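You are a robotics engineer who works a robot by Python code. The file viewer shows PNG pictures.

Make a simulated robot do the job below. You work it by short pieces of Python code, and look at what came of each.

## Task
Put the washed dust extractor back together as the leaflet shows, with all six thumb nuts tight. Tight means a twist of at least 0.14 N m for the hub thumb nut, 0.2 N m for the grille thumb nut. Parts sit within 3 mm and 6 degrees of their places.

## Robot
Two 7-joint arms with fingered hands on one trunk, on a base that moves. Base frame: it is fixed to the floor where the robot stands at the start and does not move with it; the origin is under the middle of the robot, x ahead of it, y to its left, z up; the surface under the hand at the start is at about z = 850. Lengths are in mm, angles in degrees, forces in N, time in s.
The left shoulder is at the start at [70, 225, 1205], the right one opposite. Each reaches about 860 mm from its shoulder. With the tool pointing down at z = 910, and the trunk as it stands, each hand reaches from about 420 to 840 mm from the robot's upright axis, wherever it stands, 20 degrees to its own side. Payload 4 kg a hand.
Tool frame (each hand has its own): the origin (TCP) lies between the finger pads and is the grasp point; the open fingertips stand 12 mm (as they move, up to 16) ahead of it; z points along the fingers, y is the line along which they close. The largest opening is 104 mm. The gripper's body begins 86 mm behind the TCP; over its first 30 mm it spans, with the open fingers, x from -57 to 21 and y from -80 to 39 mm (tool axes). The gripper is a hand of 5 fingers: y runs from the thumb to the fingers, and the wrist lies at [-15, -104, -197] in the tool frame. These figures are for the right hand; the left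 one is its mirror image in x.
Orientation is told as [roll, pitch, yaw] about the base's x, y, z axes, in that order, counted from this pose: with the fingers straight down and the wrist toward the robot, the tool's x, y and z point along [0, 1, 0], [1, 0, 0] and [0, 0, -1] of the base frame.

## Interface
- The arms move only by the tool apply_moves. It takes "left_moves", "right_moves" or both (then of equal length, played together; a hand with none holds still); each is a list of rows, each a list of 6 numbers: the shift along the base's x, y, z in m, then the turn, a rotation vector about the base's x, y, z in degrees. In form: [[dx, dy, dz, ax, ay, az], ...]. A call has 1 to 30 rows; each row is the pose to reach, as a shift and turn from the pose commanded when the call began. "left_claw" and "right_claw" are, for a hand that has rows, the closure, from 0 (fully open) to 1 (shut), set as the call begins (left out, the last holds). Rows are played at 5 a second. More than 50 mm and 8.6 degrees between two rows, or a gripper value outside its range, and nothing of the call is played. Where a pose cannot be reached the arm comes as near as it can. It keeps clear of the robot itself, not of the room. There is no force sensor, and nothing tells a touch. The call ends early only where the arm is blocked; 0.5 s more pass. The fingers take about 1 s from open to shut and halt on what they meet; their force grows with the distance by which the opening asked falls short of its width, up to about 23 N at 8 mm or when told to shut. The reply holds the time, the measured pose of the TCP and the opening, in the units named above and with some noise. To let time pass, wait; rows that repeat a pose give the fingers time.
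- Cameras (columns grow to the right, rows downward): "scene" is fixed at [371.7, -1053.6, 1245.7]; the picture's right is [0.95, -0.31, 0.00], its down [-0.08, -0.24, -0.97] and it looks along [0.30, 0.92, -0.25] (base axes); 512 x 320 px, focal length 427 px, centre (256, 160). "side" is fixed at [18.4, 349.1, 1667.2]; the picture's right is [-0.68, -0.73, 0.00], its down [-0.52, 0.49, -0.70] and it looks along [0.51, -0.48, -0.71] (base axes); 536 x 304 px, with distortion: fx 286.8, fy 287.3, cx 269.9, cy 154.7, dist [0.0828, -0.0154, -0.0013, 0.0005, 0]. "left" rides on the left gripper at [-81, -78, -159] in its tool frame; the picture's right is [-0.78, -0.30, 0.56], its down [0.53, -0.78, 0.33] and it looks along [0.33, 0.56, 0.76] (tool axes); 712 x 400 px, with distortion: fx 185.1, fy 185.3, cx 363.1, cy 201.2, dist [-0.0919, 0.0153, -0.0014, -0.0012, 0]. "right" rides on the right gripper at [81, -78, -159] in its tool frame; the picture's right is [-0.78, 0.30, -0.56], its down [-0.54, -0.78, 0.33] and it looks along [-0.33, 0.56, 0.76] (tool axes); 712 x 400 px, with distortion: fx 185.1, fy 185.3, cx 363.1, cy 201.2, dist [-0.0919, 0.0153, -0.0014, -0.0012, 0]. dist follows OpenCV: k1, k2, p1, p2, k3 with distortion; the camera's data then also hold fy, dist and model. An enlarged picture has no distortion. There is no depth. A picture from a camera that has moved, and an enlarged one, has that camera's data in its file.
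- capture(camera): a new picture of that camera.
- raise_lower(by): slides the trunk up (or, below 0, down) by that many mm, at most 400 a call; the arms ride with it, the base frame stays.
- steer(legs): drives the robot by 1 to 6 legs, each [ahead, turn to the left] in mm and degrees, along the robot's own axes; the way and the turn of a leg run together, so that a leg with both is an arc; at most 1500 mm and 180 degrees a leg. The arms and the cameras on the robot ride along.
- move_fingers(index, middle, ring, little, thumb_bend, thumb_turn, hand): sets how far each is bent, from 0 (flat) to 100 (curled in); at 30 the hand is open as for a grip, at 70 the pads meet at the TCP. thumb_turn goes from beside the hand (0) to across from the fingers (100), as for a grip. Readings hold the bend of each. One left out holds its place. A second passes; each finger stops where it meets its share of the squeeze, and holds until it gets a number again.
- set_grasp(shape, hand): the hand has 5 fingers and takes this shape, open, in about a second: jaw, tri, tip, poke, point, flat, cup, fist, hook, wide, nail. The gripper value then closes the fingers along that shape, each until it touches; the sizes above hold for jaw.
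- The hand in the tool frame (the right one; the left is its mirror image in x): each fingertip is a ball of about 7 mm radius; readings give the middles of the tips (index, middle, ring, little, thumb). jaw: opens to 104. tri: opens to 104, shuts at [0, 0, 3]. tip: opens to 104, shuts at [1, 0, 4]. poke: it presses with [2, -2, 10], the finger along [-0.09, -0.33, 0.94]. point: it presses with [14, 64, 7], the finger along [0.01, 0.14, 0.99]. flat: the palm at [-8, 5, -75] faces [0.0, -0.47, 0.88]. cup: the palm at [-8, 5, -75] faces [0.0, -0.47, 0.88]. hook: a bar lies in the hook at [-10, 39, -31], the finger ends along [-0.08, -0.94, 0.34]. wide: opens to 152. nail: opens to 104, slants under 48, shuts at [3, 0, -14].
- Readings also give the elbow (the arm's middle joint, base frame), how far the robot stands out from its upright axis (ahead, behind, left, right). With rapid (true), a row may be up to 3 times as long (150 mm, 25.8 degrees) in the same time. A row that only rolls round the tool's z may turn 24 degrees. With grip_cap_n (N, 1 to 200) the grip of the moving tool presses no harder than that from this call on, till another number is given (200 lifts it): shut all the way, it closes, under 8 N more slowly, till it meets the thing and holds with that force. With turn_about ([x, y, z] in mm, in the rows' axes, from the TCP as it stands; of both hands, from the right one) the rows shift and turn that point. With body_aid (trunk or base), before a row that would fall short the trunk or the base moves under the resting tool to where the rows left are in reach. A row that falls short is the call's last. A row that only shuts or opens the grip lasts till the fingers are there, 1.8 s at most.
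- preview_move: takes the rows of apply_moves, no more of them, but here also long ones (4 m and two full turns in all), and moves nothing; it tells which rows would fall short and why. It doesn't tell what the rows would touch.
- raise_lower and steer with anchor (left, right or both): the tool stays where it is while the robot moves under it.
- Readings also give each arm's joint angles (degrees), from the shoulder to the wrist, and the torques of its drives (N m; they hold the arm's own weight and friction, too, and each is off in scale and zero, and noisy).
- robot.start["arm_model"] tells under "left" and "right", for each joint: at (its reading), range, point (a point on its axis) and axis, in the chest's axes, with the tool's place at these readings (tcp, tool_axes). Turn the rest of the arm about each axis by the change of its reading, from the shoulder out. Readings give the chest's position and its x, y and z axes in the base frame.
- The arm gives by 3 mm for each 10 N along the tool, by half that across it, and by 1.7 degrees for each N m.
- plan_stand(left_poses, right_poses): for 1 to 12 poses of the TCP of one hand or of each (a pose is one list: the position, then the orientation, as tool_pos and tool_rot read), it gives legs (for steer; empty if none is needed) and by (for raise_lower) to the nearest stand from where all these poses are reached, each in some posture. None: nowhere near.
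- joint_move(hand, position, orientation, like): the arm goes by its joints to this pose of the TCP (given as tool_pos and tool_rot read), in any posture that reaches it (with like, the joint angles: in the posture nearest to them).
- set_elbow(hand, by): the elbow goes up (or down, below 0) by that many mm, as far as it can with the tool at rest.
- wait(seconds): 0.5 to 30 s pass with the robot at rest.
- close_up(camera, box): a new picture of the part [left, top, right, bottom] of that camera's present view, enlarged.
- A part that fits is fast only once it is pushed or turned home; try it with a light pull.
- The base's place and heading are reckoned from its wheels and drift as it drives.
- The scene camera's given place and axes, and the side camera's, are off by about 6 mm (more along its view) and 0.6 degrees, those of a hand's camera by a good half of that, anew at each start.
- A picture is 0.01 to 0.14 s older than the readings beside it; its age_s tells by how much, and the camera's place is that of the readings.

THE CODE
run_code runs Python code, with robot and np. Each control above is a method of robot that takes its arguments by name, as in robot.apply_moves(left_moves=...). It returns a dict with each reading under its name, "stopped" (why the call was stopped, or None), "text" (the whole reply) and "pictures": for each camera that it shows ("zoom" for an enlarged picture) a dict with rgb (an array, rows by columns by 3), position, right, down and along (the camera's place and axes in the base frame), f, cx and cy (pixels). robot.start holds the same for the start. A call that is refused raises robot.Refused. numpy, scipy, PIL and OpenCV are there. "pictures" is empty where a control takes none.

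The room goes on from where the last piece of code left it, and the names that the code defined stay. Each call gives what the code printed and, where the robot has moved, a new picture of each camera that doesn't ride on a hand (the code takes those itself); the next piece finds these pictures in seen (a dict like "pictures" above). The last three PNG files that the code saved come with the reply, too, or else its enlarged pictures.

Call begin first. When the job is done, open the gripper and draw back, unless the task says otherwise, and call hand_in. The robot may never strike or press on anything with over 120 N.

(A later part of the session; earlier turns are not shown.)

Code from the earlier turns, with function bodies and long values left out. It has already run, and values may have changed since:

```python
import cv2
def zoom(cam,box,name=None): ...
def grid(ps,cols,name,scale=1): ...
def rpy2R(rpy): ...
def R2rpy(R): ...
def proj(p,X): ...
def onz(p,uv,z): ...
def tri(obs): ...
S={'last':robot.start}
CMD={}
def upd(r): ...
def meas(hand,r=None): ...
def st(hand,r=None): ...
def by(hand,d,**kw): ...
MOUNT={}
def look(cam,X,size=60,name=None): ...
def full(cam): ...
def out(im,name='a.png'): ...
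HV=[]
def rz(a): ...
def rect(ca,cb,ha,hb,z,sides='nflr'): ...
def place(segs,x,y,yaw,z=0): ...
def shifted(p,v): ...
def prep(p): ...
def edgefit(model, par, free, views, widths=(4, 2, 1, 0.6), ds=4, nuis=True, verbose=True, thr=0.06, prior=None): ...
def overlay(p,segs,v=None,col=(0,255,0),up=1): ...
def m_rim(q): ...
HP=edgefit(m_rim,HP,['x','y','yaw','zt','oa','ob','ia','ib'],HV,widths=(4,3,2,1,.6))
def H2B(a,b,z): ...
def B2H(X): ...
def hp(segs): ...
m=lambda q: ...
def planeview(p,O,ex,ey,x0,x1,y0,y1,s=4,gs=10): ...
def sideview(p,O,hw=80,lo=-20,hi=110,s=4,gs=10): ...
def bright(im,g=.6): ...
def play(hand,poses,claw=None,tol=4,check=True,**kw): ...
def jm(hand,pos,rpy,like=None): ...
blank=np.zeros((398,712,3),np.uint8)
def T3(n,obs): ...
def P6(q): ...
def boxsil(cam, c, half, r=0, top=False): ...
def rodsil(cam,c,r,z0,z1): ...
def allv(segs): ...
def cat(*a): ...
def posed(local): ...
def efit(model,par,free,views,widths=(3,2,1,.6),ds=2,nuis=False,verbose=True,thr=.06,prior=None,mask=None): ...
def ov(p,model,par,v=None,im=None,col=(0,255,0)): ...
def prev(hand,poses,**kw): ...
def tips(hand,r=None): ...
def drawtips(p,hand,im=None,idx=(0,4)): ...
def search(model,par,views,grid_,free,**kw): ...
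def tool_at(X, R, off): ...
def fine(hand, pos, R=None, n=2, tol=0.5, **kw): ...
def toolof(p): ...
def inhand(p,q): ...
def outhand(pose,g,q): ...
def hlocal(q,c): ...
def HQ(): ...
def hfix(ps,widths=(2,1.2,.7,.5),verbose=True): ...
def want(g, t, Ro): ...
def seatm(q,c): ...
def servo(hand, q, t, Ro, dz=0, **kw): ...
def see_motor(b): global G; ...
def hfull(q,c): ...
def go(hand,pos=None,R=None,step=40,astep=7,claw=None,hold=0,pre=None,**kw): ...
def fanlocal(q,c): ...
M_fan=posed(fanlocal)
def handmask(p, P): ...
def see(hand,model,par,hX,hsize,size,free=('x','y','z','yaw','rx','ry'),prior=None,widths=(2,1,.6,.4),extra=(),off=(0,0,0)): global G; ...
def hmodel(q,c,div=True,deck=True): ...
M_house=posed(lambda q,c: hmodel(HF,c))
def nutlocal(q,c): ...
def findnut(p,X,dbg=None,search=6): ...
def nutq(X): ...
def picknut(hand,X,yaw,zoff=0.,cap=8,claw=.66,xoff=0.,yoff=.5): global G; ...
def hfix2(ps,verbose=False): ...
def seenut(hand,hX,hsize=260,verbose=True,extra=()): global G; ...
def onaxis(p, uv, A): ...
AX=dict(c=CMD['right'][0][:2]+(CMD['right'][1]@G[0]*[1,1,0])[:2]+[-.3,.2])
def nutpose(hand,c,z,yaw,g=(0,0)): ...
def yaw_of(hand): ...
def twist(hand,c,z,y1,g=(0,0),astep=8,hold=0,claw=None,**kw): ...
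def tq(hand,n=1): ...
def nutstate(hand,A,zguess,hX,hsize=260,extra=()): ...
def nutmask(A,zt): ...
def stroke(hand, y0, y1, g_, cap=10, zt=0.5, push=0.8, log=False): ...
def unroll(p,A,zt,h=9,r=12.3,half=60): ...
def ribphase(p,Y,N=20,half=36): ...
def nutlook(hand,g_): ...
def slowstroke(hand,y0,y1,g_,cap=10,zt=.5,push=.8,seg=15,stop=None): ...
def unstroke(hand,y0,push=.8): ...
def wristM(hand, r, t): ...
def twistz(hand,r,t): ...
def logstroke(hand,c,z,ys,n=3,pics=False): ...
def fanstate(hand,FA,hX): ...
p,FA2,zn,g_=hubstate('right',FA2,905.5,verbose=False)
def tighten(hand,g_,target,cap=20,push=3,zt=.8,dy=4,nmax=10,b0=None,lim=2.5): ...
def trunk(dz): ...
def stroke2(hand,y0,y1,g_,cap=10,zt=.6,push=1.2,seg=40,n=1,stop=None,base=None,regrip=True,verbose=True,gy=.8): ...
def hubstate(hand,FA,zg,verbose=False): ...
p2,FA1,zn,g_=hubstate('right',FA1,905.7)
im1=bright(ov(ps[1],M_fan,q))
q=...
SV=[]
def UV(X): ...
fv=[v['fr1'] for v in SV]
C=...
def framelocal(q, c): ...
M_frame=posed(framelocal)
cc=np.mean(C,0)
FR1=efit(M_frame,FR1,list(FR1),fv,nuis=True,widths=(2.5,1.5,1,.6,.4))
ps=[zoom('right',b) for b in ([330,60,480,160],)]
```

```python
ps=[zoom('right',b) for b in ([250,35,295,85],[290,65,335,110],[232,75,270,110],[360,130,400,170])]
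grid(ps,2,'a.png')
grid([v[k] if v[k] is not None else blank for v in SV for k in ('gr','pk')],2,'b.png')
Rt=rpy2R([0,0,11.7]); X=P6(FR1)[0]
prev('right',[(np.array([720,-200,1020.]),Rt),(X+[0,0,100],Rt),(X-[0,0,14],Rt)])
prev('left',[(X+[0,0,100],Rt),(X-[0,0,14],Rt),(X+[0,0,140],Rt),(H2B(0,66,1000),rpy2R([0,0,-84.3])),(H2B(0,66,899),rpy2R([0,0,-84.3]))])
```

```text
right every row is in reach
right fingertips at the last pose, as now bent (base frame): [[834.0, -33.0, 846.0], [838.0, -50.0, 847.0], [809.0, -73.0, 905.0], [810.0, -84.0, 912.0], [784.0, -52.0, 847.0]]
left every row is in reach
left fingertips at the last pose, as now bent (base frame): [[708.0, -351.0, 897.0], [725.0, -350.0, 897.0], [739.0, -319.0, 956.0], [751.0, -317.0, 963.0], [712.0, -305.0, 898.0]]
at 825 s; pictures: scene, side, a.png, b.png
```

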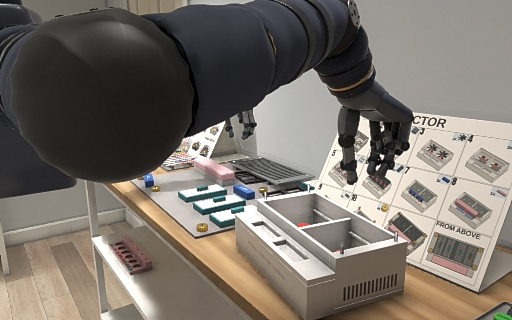

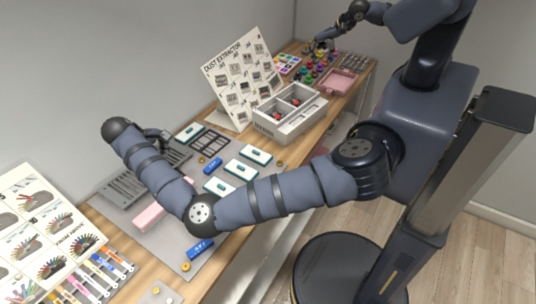

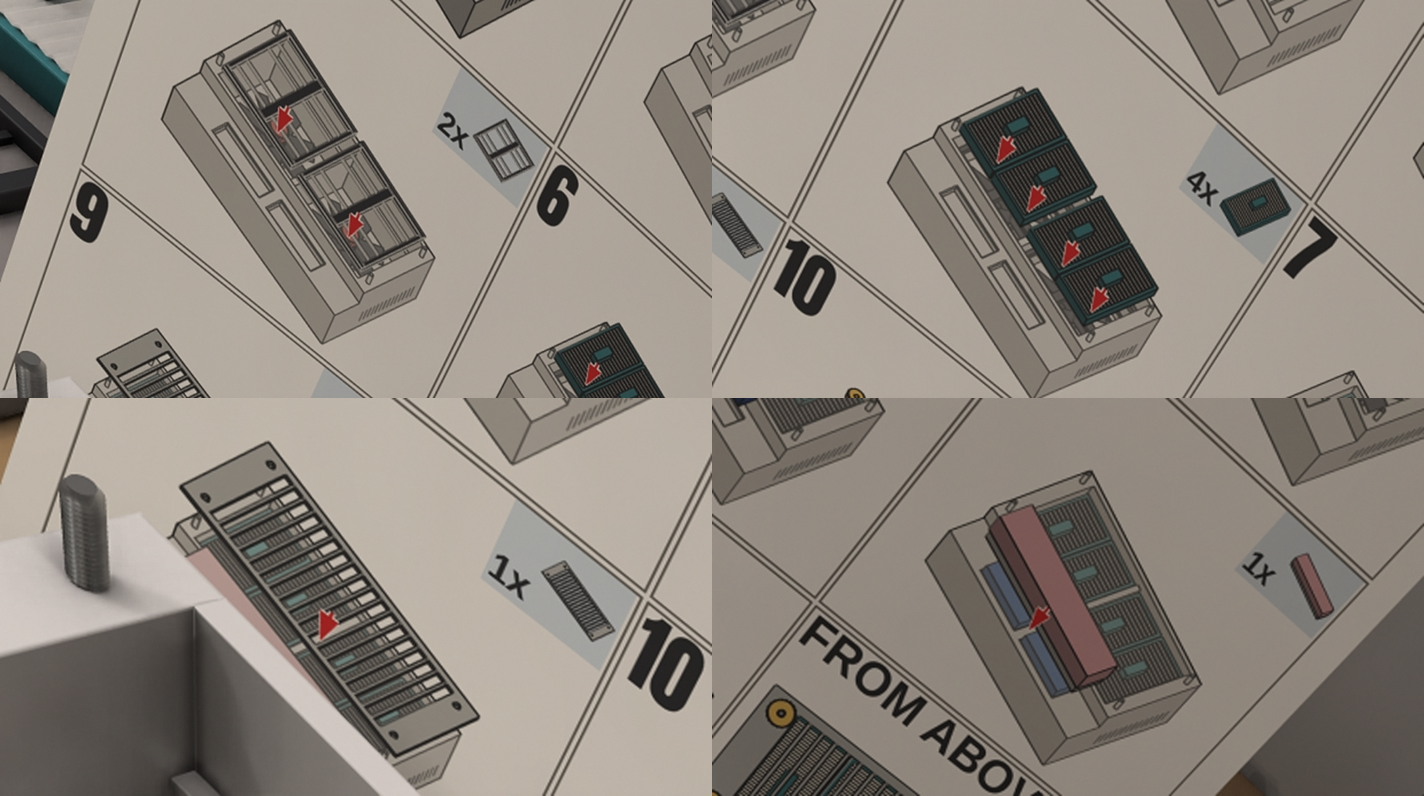

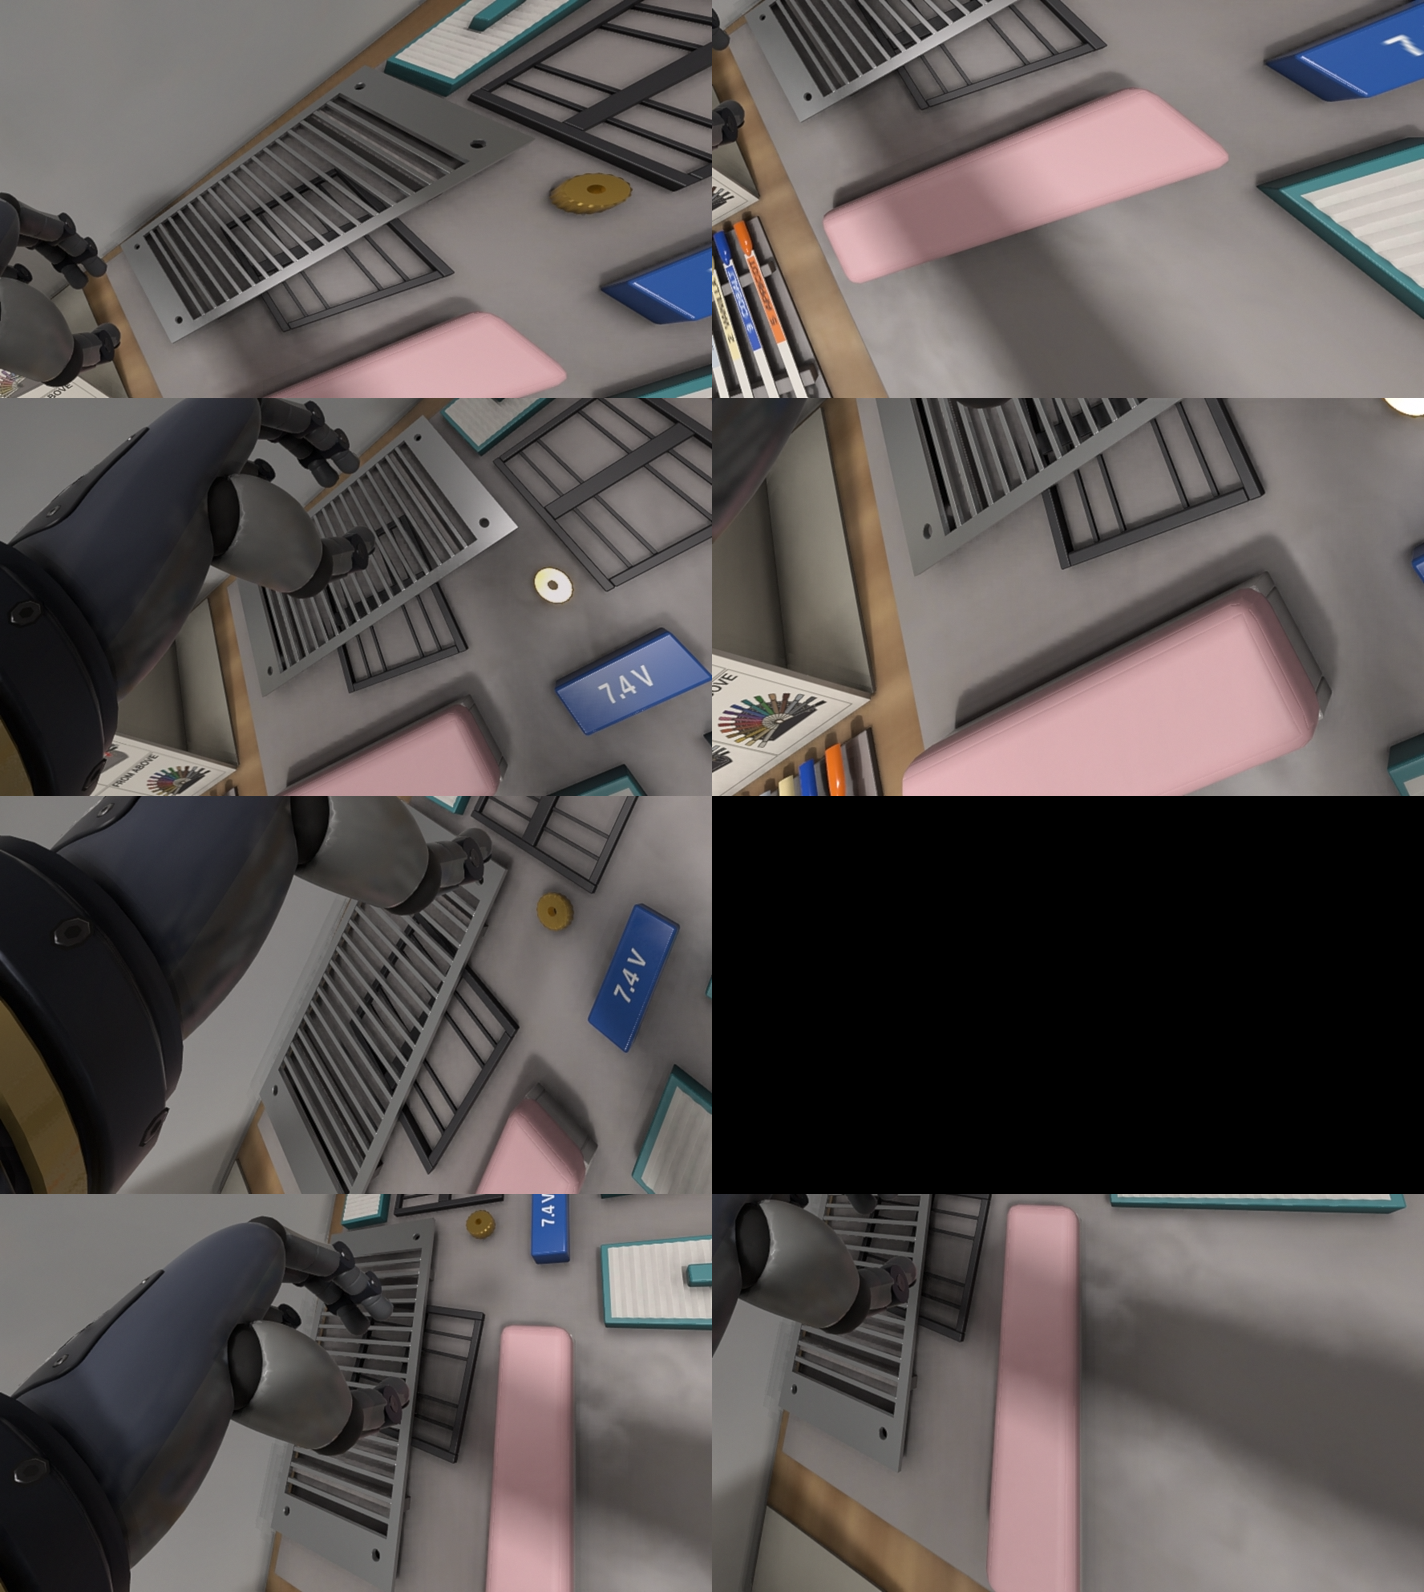

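```python
go('left',[600,380,1080],[0,0,10])
upd(robot.set_grasp(shape='nail',hand='right'))
go('right',[680,-200,1060],[0,0,11.7],claw=0.76); Rg=rpy2R([0,0,FR1['yaw']-90]); X=P6(FR1)[0]
go('right',X+[-60,0,120],Rg); go('right',X+[0,0,15],Rg,step=25,hold=2); st('right'); print(S['last']['right_fingertips'],S['last']['right_elbow'])
def handmask(p,P):
    T,R=toolof(p); sx=1 if p['cam']=='right' else -1
    ft=np.array(S['last'][p['cam']+'_fingertips']); nail=S['last'][p['cam']+'_shape']=='nail'
    ip=[0,ft[4][1]-(20 if nail else 8),-20]; ty=min(-40,ft[4][1]*.6-28)
    caps=[(ft[4],ip,10),(ip,[0,ty,-58],11),([0,ty,-58],[0,-38,-100],22),([-15*sx,-45,-115],[-15*sx,15,-90],30),(ft[0],[ft[0][0],ft[0][1]+22,-35],10),([ft[0][0],ft[0][1]+22,-35],[10*sx,25,-78],10)]
    for i in (1,2,3):
        if ft[i][2]>-25: caps+=[(ft[i],[ft[i][0],ft[i][1]+25,-25],10)]
        else: caps+=[([ft[i][0],0,-32],[ft[i][0],30,-32],10)]
    c=R.T@(p['position']-T); Q=(P-T)@R; ok=np.ones(len(P),bool); d=Q-c; L=np.linalg.norm(d,axis=1); d/=L[:,None]
    for a,b,r_ in caps:
        for s_ in np.linspace(0,1,7):
            m=np.array(a,float)*(1-s_)+np.array(b,float)*s_-c; t=d@m; ok&=~((np.sqrt(np.maximum(m@m-t*t,0))<r_*.9)&(t<L+1))
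    return ok
p=look('right',X,190); q=efit(M_frame,dict(FR1,rx=0,ry=0),['x','y','z','yaw'],[p],mask=handmask,widths=(3,1.5,.8,.5)); print(inhand(p,q)[0])
out(cv2.resize(bright(drawtips(p,'right',ov(p,M_frame,q))),None,fx=1.4,fy=1.4))
```

```text
right t=834.8 pos [810.4 -47.3 879.5] rpy [ 0.2  0.  11.7] err [-0.3 -1.7 -0.5] [0.2 0.  0. ] open 25.4 stopped None
[[2.1, 19.6, -13.6], [-9.6, -4.0, -47.5], [-24.9, -6.9, -56.3], [-35.7, -9.8, -61.3], [2.6, -20.4, -14.8]] [571.5, -350.9, 1143.7]
{'x': 809.95, 'y': -46.17, 'z': 865.58, 'yaw': 101.68} n 263 med 0.073 inl 0.72
[ 0.22334624  0.45116593 11.9459    ]
at 835 s; pictures: scene, side, a.png
```

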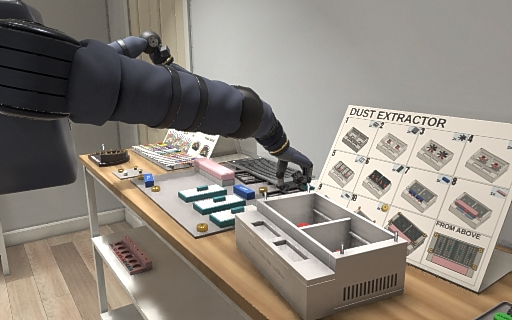

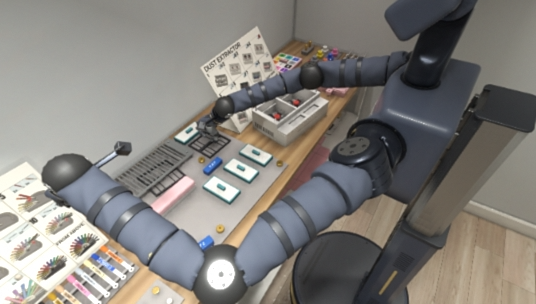

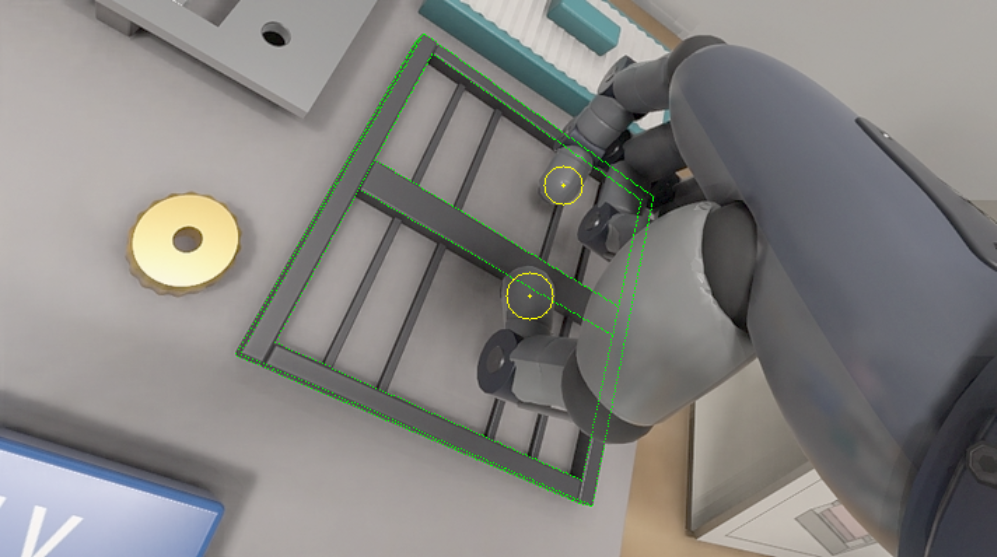

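```python
T,R=toolof(p); d=tool_at(P6(q)[0],Rg,[2.3,-.3,-11])-T; print(d)
by('right',[d[0],d[1],-10],step=10); by('right',[0,0,d[2]+10],step=4,hold=2); st('right')
def look_part(hand,model,q,size,free,**kw):
    p=look(hand,P6(q)[0],size); q=efit(model,q,list(free),[p],mask=handmask,verbose=False,**kw); g=inhand(p,q)
    print('part',P6(q)[0].round(1),'yaw %.1f rx %.1f ry %.1f'%(q['yaw'],q.get('rx',0),q.get('ry',0)),'n',q['n'],'inl %.2f'%q['inl'],'in hand',g[0].round(2),'open',S['last'][hand+'_opening'])
    return p,q,g
p,q,g=look_part('right',M_frame,q,190,['x','y','z','yaw'],widths=(2,1,.6))
for i in range(3):
    by('right',[0,0,-1.5],hold=1); st('right'); p,q,g2=look_part('right',M_frame,q,190,['x','y','z','yaw'],widths=(2,1,.6)); print(S['last']['right_fingertips'][0],S['last']['right_fingertips'][4])
    moved=g[0][2]-g2[0][2]; g=g2
    if moved<.7: break
out(bright(look('right',P6(q)[0],70)['rgb']))
```

```text
[  1.14487541  -1.84124742 -22.94517671]
right t=837.8 pos [811.8 -48.6 856.9] rpy [ 0.2 -0.1 11.7] err [ 0.  -1.1 -0.1] [ 0.2 -0.1  0. ] open 25.4 stopped None
part [810.4 -46.9 865.8] yaw 101.7 rx 0.0 ry 0.0 n 261 inl 0.69 in hand [  2.16  -0.37 -10.44] open 25.4
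right t=838.3 pos [810.4 -48.8 853.8] rpy [ 0.2  0.  11.6] err [-1.4 -1.3 -1.7] [ 0.2  0.  -0.1] open 25.4 stopped None
part [809.8 -45.9 866.1] yaw 101.7 rx 0.0 ry 0.0 n 263 inl 0.64 in hand [  2.54  -0.25 -11.8 ] open 25.4
[2.1, 19.6, -13.6] [2.6, -20.4, -14.8]
right t=838.8 pos [811.5 -47.6 853.9] rpy [ 0.2  0.  11.6] err [-0.3 -0.1 -0.1] [ 0.2  0.  -0.1] open 25.4 stopped None
part [810.1 -46.  865.7] yaw 101.7 rx 0.0 ry 0.0 n 265 inl 0.64 in hand [  2.21  -0.4  -13.06] open 25.4
[2.1, 19.6, -13.6] [2.6, -20.4, -14.8]
right t=839.6 pos [812.4 -48.7 852.7] rpy [ 0.2 -0.1 11.7] err [ 0.6 -1.2  0.2] [ 0.2 -0.1  0. ] open 25.4 stopped None
part [810.7 -46.1 865.9] yaw 101.7 rx 0.0 ry 0.0 n 262 inl 0.68 in hand [  2.66  -0.41 -14.48] open 25.4
[2.1, 19.6, -13.6] [2.6, -20.4, -14.8]
at 840 s; pictures: scene, side, a.png
```

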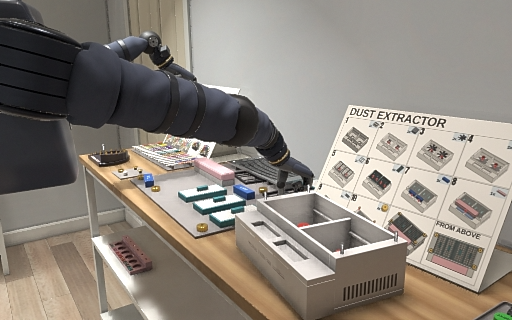

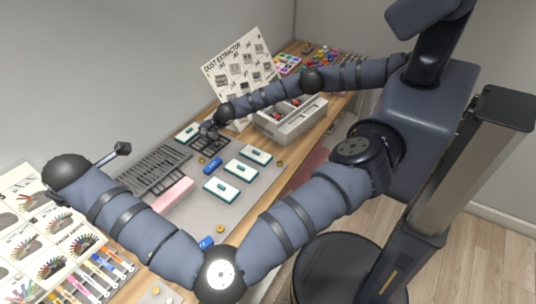

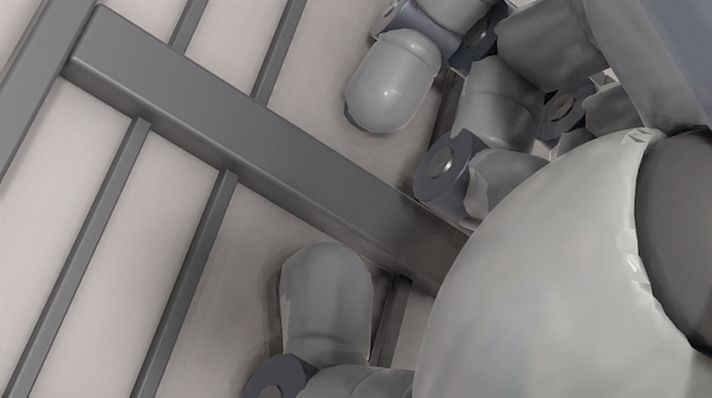

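```python
for i in range(2):
    by('right',[0,0,-1.2],hold=1); st('right'); p,q,g2=look_part('right',M_frame,q,190,['x','y','z','yaw'],widths=(2,1,.6)); print(S['last']['right_fingertips'][0],S['last']['right_fingertips'][4])
    moved=g[0][2]-g2[0][2]; g=g2
    if moved<.7: break
r=go('right',claw=1.0,hold=2,grip_cap_n=6); st('right'); print(r['right_fingertips'])
p,q,G=look_part('right',M_frame,q,190,['x','y','z','yaw','rx','ry'],widths=(3,1.5,1,.6)); im1=bright(ov(p,M_frame,q))
by('right',[0,0,16],step=8,hold=1); st('right'); print(S['last']['right_fingertips'])
p,q,G=look_part('right',M_frame,outhand(meas('right'),G,q),190,['x','y','z','yaw','rx','ry'],widths=(5,3,1.5,1,.6))
grid([im1,bright(ov(p,M_frame,q)),bright(look('right',P6(q)[0],70)['rgb']),bright(look('scene',P6(q)[0],150)['rgb'])],2,'a.png')
```

```text
right t=840.1 pos [811.6 -47.3 851.7] rpy [ 0.2 -0.1 11.7] err [-0.2  0.2  0.4] [ 0.2 -0.1  0. ] open 25.4 stopped None
part [810.3 -45.8 866.2] yaw 101.7 rx 0.0 ry 0.0 n 261 inl 0.65 in hand [  2.49  -0.61 -15.55] open 25.4
[2.1, 19.6, -13.6] [2.6, -20.4, -14.8]
right t=840.7 pos [811.9 -47.2 851.8] rpy [ 0.2 -0.3 11.6] err [0.1 0.3 1.7] [ 0.3 -0.3 -0.1] open 24.7 stopped None
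part [810.3 -45.8 866.3] yaw 101.7 rx 0.0 ry 0.0 n 261 inl 0.69 in hand [  2.49  -0.89 -15.56] open 24.7
[2.5, 18.8, -13.3] [2.6, -20.4, -14.8]
right t=842.4 pos [811.2 -47.2 851.2] rpy [ 0.2 -0.3 11.7] err [-0.6  0.3  1.1] [ 0.3 -0.3  0. ] open 9.0 stopped None
[[3.8, 10.1, -14.7], [-9.6, -3.7, -52.9], [-24.7, -6.6, -61.2], [-34.8, -8.1, -66.3], [1.5, -12.7, -15.6]]
part [809.9 -45.2 866.7] yaw 101.6 rx 0.1 ry -0.1 n 257 inl 0.66 in hand [  2.12  -0.65 -16.19] open 9.0
right t=843.2 pos [811.7 -49.7 865. ] rpy [ 0.2 -0.2 11.6] err [-0.1 -2.2 -1.1] [ 0.2 -0.2 -0.1] open 7.2 stopped None
[[3.6, 10.3, -14.2], [-9.0, -2.1, -57.4], [-25.2, -4.8, -64.9], [-35.5, -6.2, -69.8], [2.9, -13.1, -14.7]]
part [810.2 -47.1 880.1] yaw 101.4 rx 2.7 ry 0.1 n 254 inl 0.68 in hand [  2.19  -0.56 -15.31] open 7.2
at 843 s; pictures: scene, side, a.png
```

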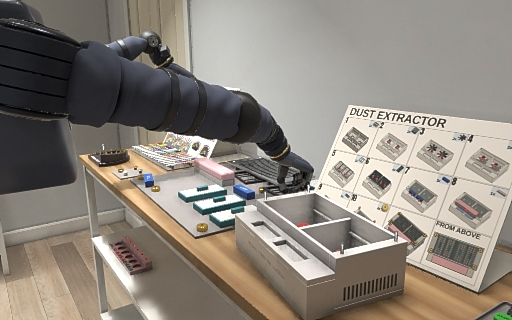

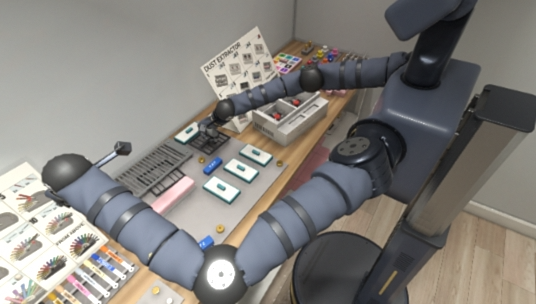

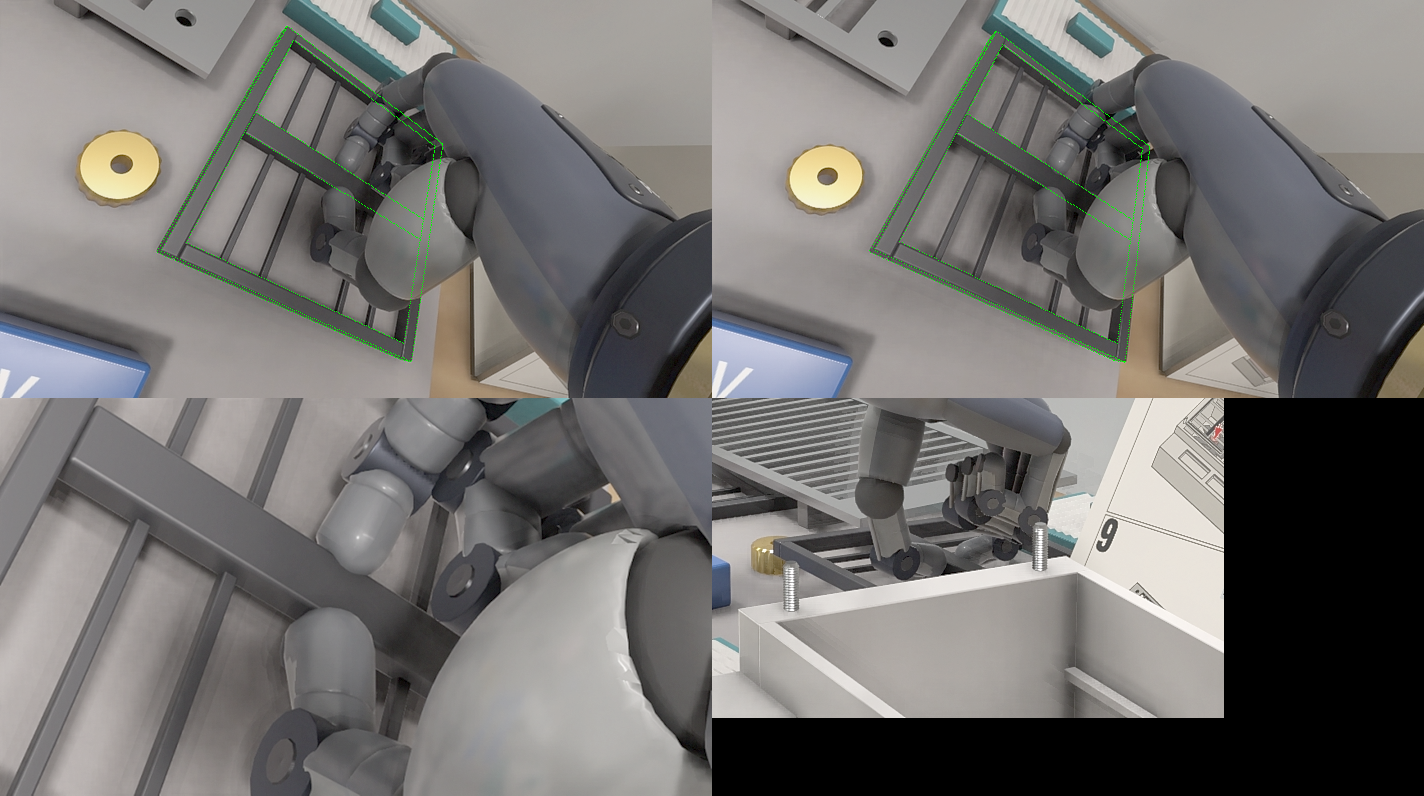

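```python
by('right',[0,0,40],step=10); by('right',[-70,0,80],step=20,hold=1)
p,q,G=look_part('right',M_frame,outhand(meas('right'),G,q),190,['x','y','z','yaw','rx','ry'],widths=(5,3,1.5,1,.6)); assert q['inl']>.55; FRM=q
T,R=want(G,H2B(0,-66.1,1000),rz(HP['yaw']+180)); print(T,R2rpy(R))
go('right',[700,-250,985],[0,0,45],step=25,astep=5); go('right',T,R,step=25,astep=5); by('right',[0,0,-25],step=12,hold=1); st('right')
ps,q=see('right',M_frame,FRM,H2B(-20,-30,930),280,190,widths=(5,3,1.5,1,.6))
grid([ov(ps[0],M_house,HQ()),bright(ov(ps[1],M_frame,q))],2,'a.png',1.3)
```

```text
part [740.4 -47.  999.7] yaw 103.1 rx 3.3 ry 0.2 n 260 inl 0.72 in hand [  2.18  -0.52 -15.21] open 7.2
[ 729.6557668  -458.2106401   984.82779714] [ 0.57074478 -3.44262228 94.20457356]
right t=852.0 pos [ 729.9 -459.3  958. ] rpy [ 0.7 -3.6 94.4] err [ 0.2 -1.1 -1.8] [0.1 0.1 0.2] open 6.5 stopped None
fix [ 0.1 -0.1 -0.8  0.1  0.  -0.1] 0.48 | housing [ -0.54 -68.86 971.73] yaw -182.19 rx -1.09 ry 0.51 hand [  2.8   -1.39 -15.46] n 257 inl 0.61 open 6.5
at 852 s; pictures: scene, side, a.png
```

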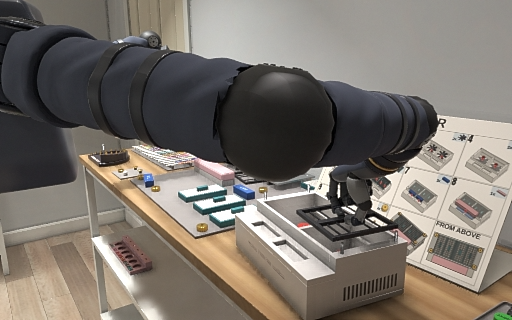

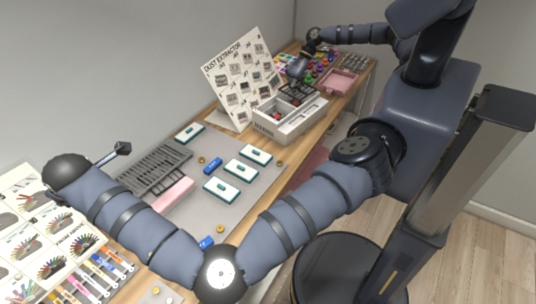

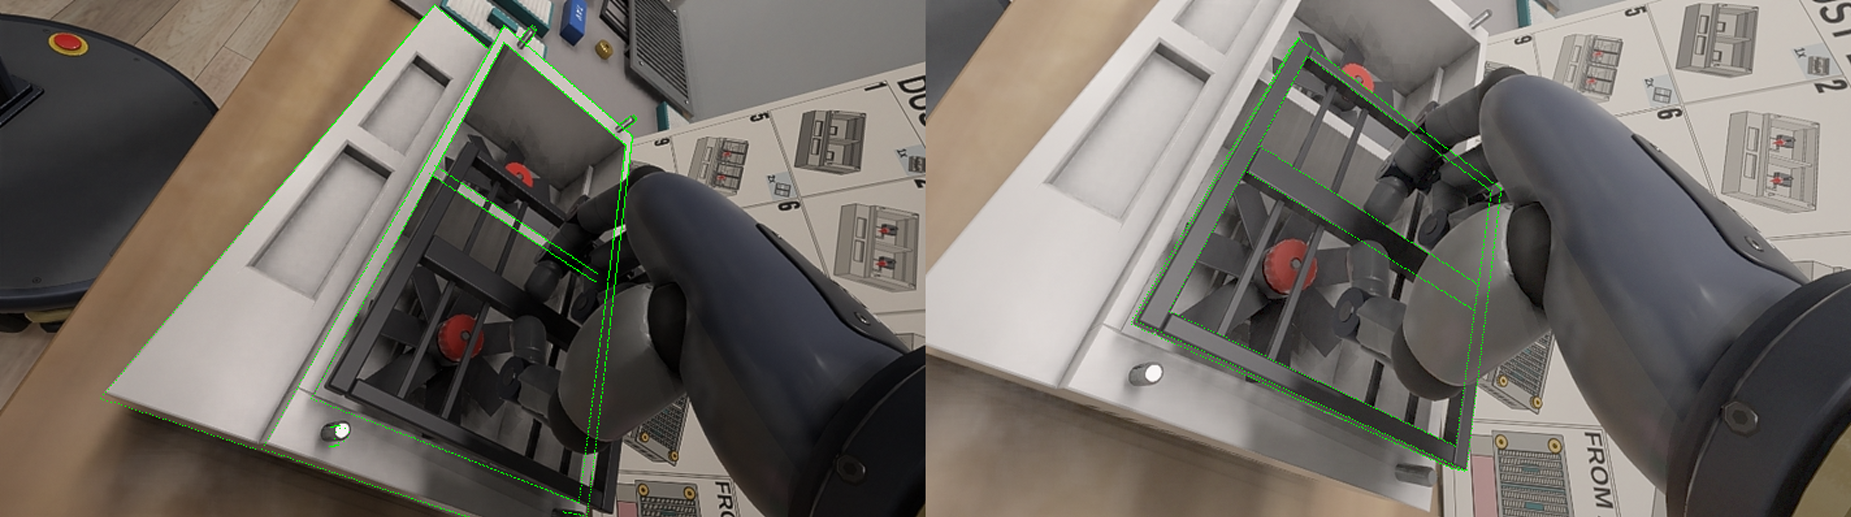

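```python
go('left',[700,-130,1080],[0,0,-25],hold=2)
pl=[look('left',H2B(-20,40,930),280),look('left',H2B(-20,-70,930),240)]; pr=[look('right',H2B(-40,-60,930),240),look('right',H2B(-40,70,930),240)]
hq=efit(M_house,HQ(),['x','y','yaw'],[pl,pr],nuis=True,widths=(3,2,1.2,.7,.5),ds=4,mask=handmask); print(HQ(),hq['V'].round(2))
grid([ov(p,M_house,hq,hq['V'][i]) for i,v in enumerate((pl,pr)) for p in v if p is not None],2,'a.png',1.2)
```

```text
{'x': 721.64, 'y': -394.25, 'yaw': 5.7} n 1151 med 0.194 inl 0.52
{'x': np.float64(721.1555429405997), 'y': np.float64(-394.0219061313453), 'z': np.float64(944.9329594926493), 'yaw': np.float64(5.718550324514543)} [[-0.63  0.84 -0.27  0.05  0.02 -0.08]
 [ 0.64 -0.84 -0.32 -0.06 -0.15 -0.03]]
at 855 s; pictures: scene, side, a.png
```

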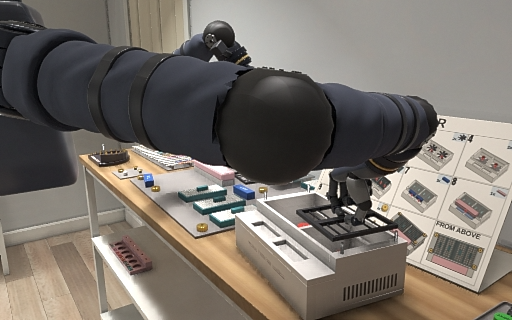

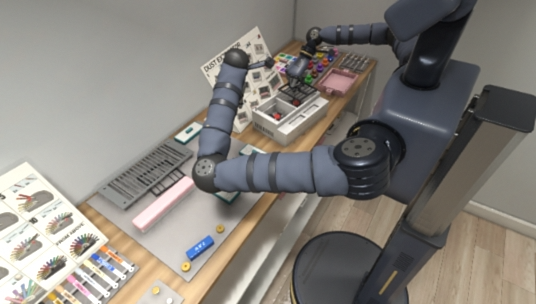

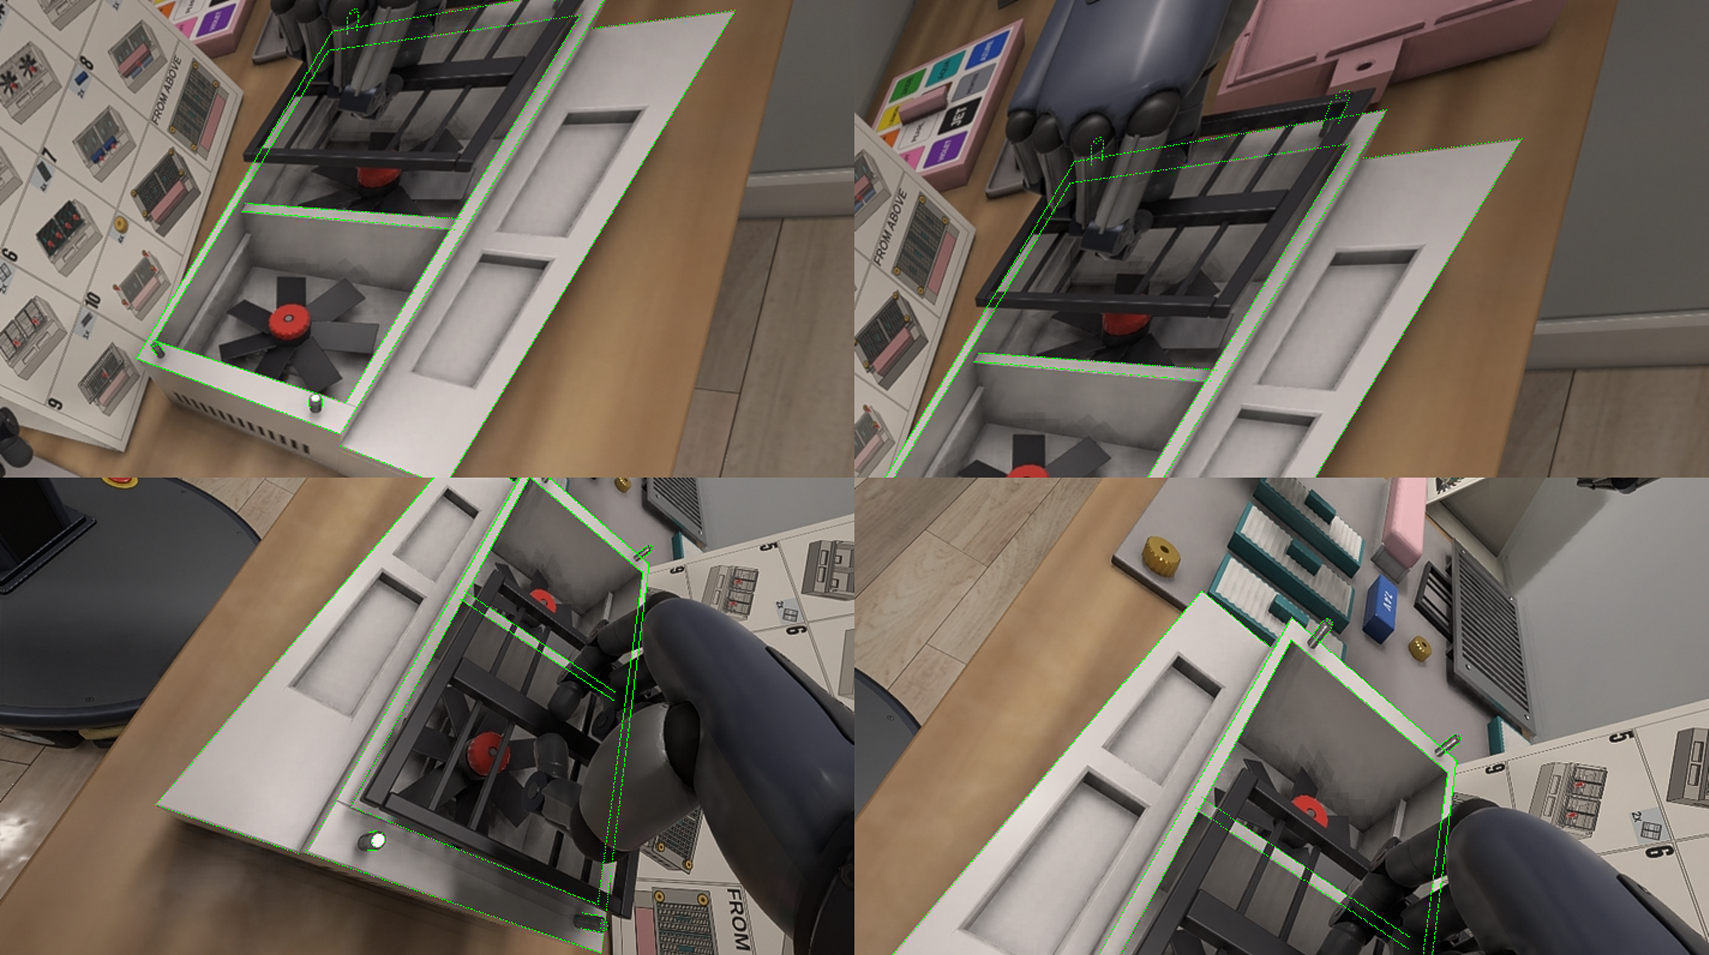

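```python
def boxpts(q,c,half):
    t,R=P6(q); return np.array([[sx*half[0],sy*half[1],sz*half[2]] for sx in(-1,1) for sy in(-1,1) for sz in(-1,1)])@R.T+t+R@np.array(c,float)
def hullmask(ptsets,base=None):
    def m(p,P):
        ok=handmask(p,P) if p['cam'] in MOUNT else np.ones(len(P),bool)
        if base is not None: ok&=base(p,P)
        uv=proj(p,P)
        for pts in ptsets:
            h=cv2.convexHull(proj(p,pts).astype(np.float32)); zc=pts[:,2].max()
            ok&=~(np.array([cv2.pointPolygonTest(h,(float(u),float(v)),False)>=0 for u,v in uv])&(P[:,2]<zc))
        return ok
    return m
def handpts(hand):
    T,R=meas(hand); sx=1 if hand=='right' else -1
    return np.array([[a*sx,b,c] for a in (-58,22) for b,c in ((-50,-20),(55,-20),(-80,-110),(40,-90),(-140,-200),(-60,-220))])@R.T+T
def see2(hand,model,par,box,hX,size,other=True,free=('x','y','z','yaw','rx','ry'),widths=(4,2,1,.6),hs=240,prior=None,show=True):
    global G
    q0=outhand(meas(hand),G,par); Xp=P6(q0)[0]; pts=boxpts(q0,box[0],np.array(box[1])+3); views=[]; fx=[]
    for cam in [hand]+([{'left':'right','right':'left'}[hand]] if other else []):
        ps=[look(cam,Xp,size)]+[look(cam,X,hs) for X in hX]
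        if ps[0] is None: continue
        ps=[p for p in ps if p is not None]; m=hullmask([pts]+([handpts(hand)] if cam!=hand else []))
        qh=efit(M_house,HQ(),[],[ps],nuis=True,widths=(3,2,1.2,.7,.5),ds=4,verbose=False,mask=m); ps=[shifted(p,qh['V'][0]) for p in ps]; views.append(ps); fx.append('%s %s n%d %.2f'%(cam,qh['V'][0].round(1),qh['n'],qh['inl']))
    p=views[0][0]; S['Ttrue']=toolof(p)[0]; q=outhand(toolof(p),G,par)
    q=efit(model,q,list(free),[p],widths=widths,mask=handmask,verbose=False,prior=prior); G=inhand(p,q); msg=''
    def fmt(q): return '%s yaw %.2f rx %.1f ry %.1f n %d inl %.2f'%(B2H(P6(q)[0]).round(2),(q['yaw']-HP['yaw']+45)%90-45,q['rx'],q['ry'],q['n'],q['inl'])
    print('fix',' | '.join(fx)); print('  own ',fmt(q),'hand',G[0].round(1),'open',S['last'][hand+'_opening'],'cmd-true z %.1f'%(CMD[hand][0][2]-S['Ttrue'][2]))
    if len(views)>1:
        q=efit(model,q,list(free),[v[0] for v in views],widths=(1.5,1,.6),mask=handmask,verbose=False,prior=prior); print('  both',fmt(q))
    if show: grid([bright(ov(v[0],model,q,im=ov(v[0],M_house,HQ(),col=(255,255,0)))) for v in views],2,'a.png',1.3)
    return views,q
FB=([0,0,-3.5],[62,61,3.6]); HX2=[H2B(-40,-60,930),H2B(-40,70,930)]
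vs,q=see2('right',M_frame,FRM,FB,HX2,190,show=False)
servo('right',q,H2B(0,-66.1,956),rz(HP['yaw']+180),step=6,astep=1,hold=2); st('right')
vs,q=see2('right',M_frame,FRM,FB,HX2,190)
```

```text
fix right [ 0.2 -0.7 -0.4 -0.  -0.2 -0. ] n551 0.66 | left [-1.1  1.2 -0.4  0.   0.  -0.1] n563 0.58
  own  [ -0.95 -70.49 973.04] yaw -2.19 rx -0.9 ry 0.8 n 252 inl 0.63 hand [  2.7  -1.3 -15.4] open 6.5 cmd-true z 2.1
  both [ -0.7  -70.42 972.79] yaw -2.12 rx -1.1 ry 0.8 n 541 inl 0.56
right t=856.4 pos [ 729.9 -456.1  943.2] rpy [ 1.4 -2.4 96. ] err [ 0.2 -2.   0.2] [ 0.   0.1 -0.3] open 6.5 stopped None
fix right [-0.  -1.3 -0.8 -0.1  0.   0. ] n562 0.62 | left [-0.9  1.3 -0.5 -0.   0.1 -0.1] n551 0.63
  own  [ -0.64 -66.27 956.29] yaw -0.48 rx 0.4 ry -0.0 n 255 inl 0.58 hand [  3.3  -1.4 -15.6] open 6.5 cmd-true z 2.3
  both [  0.08 -66.16 955.96] yaw -0.43 rx 0.3 ry -0.3 n 556 inl 0.57
at 856 s; pictures: scene, side, a.png
```

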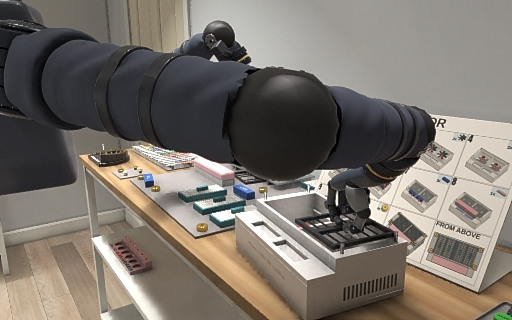

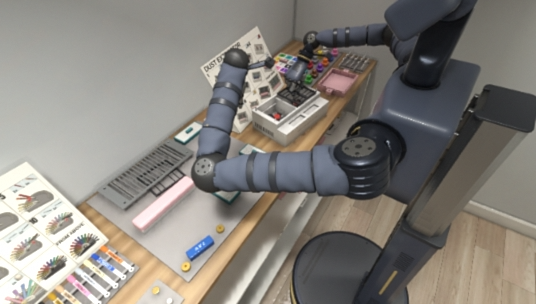

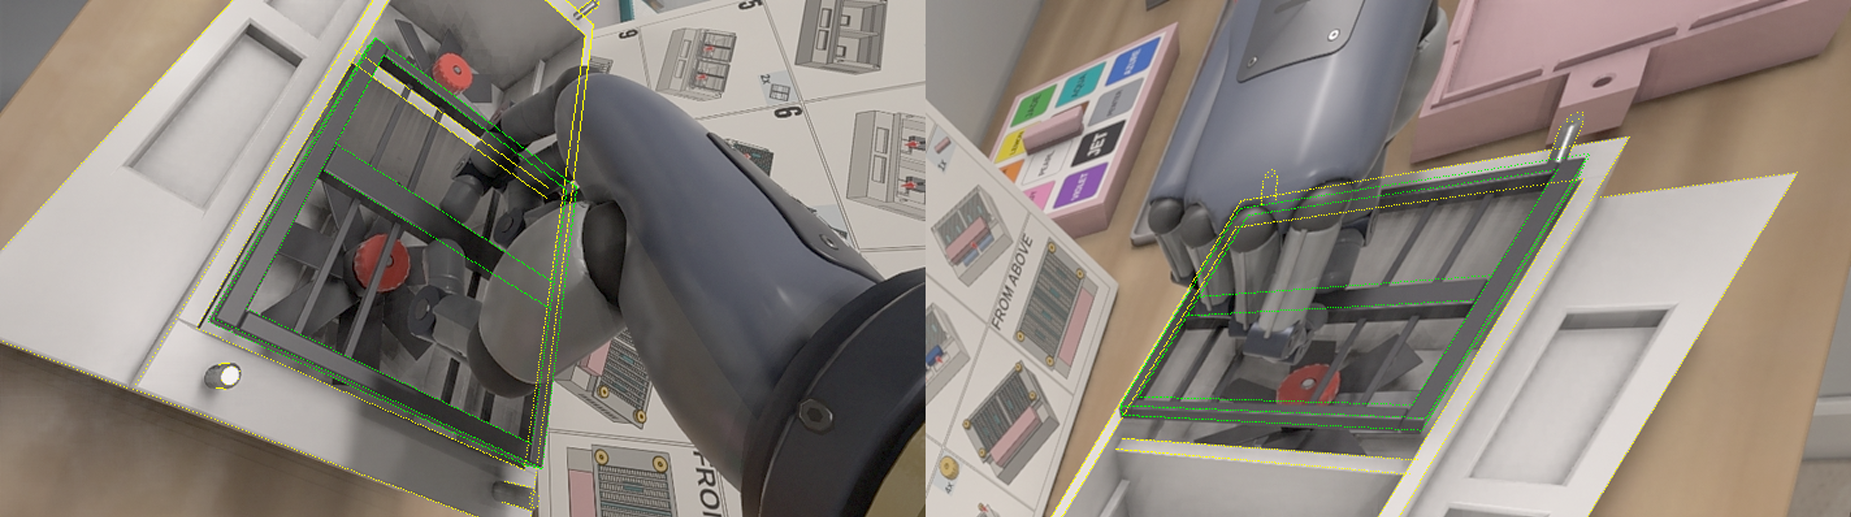

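```python
servo('right',q,H2B(0,-66.1,946),rz(HP['yaw']+180),step=2.5,astep=1,hold=1); st('right')
vs,q=see2('right',M_frame,FRM,FB,HX2,190,show=False); assert max(abs(q['rx']),abs(q['ry']))<2
servo('right',q,H2B(0,-66.1,943),rz(HP['yaw']+180),step=2.5,astep=1); by('right',[0,0,-10],step=2.5,hold=1); st('right')
vs,q=see2('right',M_frame,FRM,FB,HX2,190); assert max(abs(q['rx']),abs(q['ry']))<2
by('right',[0,0,917-q['z']],step=3,hold=1); st('right')
vs,q=see2('right',M_frame,FRM,FB,HX2,190)
```

```text
right t=857.7 pos [ 730.4 -455.7  932.2] rpy [ 1.4 -2.9 96.5] err [ 0.8 -1.8 -0.8] [ 0.2  0.3 -0.2] open 6.8 stopped None
fix right [-0.6  0.5 -0.3 -0.1 -0.1 -0.1] n494 0.51 | left [-0.8  1.  -0.4  0.   0.1 -0.1] n586 0.65
  own  [ -0.78 -65.09 946.8 ] yaw 0.51 rx 0.6 ry -0.4 n 252 inl 0.54 hand [  3.3  -1.6 -16.2] open 6.8 cmd-true z 2.4
  both [ -0.64 -64.7  946.15] yaw 0.21 rx 0.8 ry -0.5 n 565 inl 0.45
right t=859.4 pos [ 729.1 -456.7  919.1] rpy [ 0.5 -3.5 96.6] err [-1.4 -1.7 -0.8] [ 0.  -0.   0.1] open 7.1 stopped None
fix right [ 0.  -1.  -0.5 -0.1 -0.1 -0. ] n619 0.66 | left [-1.1  1.1 -0.4 -0.   0.  -0.1] n481 0.66
  own  [  0.86 -64.67 930.07] yaw -0.44 rx -1.8 ry 4.2 n 227 inl 0.47 hand [  1.9   0.9 -12.2] open 7.1 cmd-true z 2.1
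  both [  1.1  -64.54 930.34] yaw 0.08 rx -2.0 ry 4.9 n 536 inl 0.37
Traceback (most recent call last):
  File "code104", line 5, in <module>
    vs,q=see2('right',M_frame,FRM,FB,HX2,190); assert max(abs(q['rx']),abs(q['ry']))<2
                                                      ^^^^^^^^^^^^^^^^^^^^^^^^^^^^^^^^
AssertionError
at 859 s; pictures: scene, side, a.png
```

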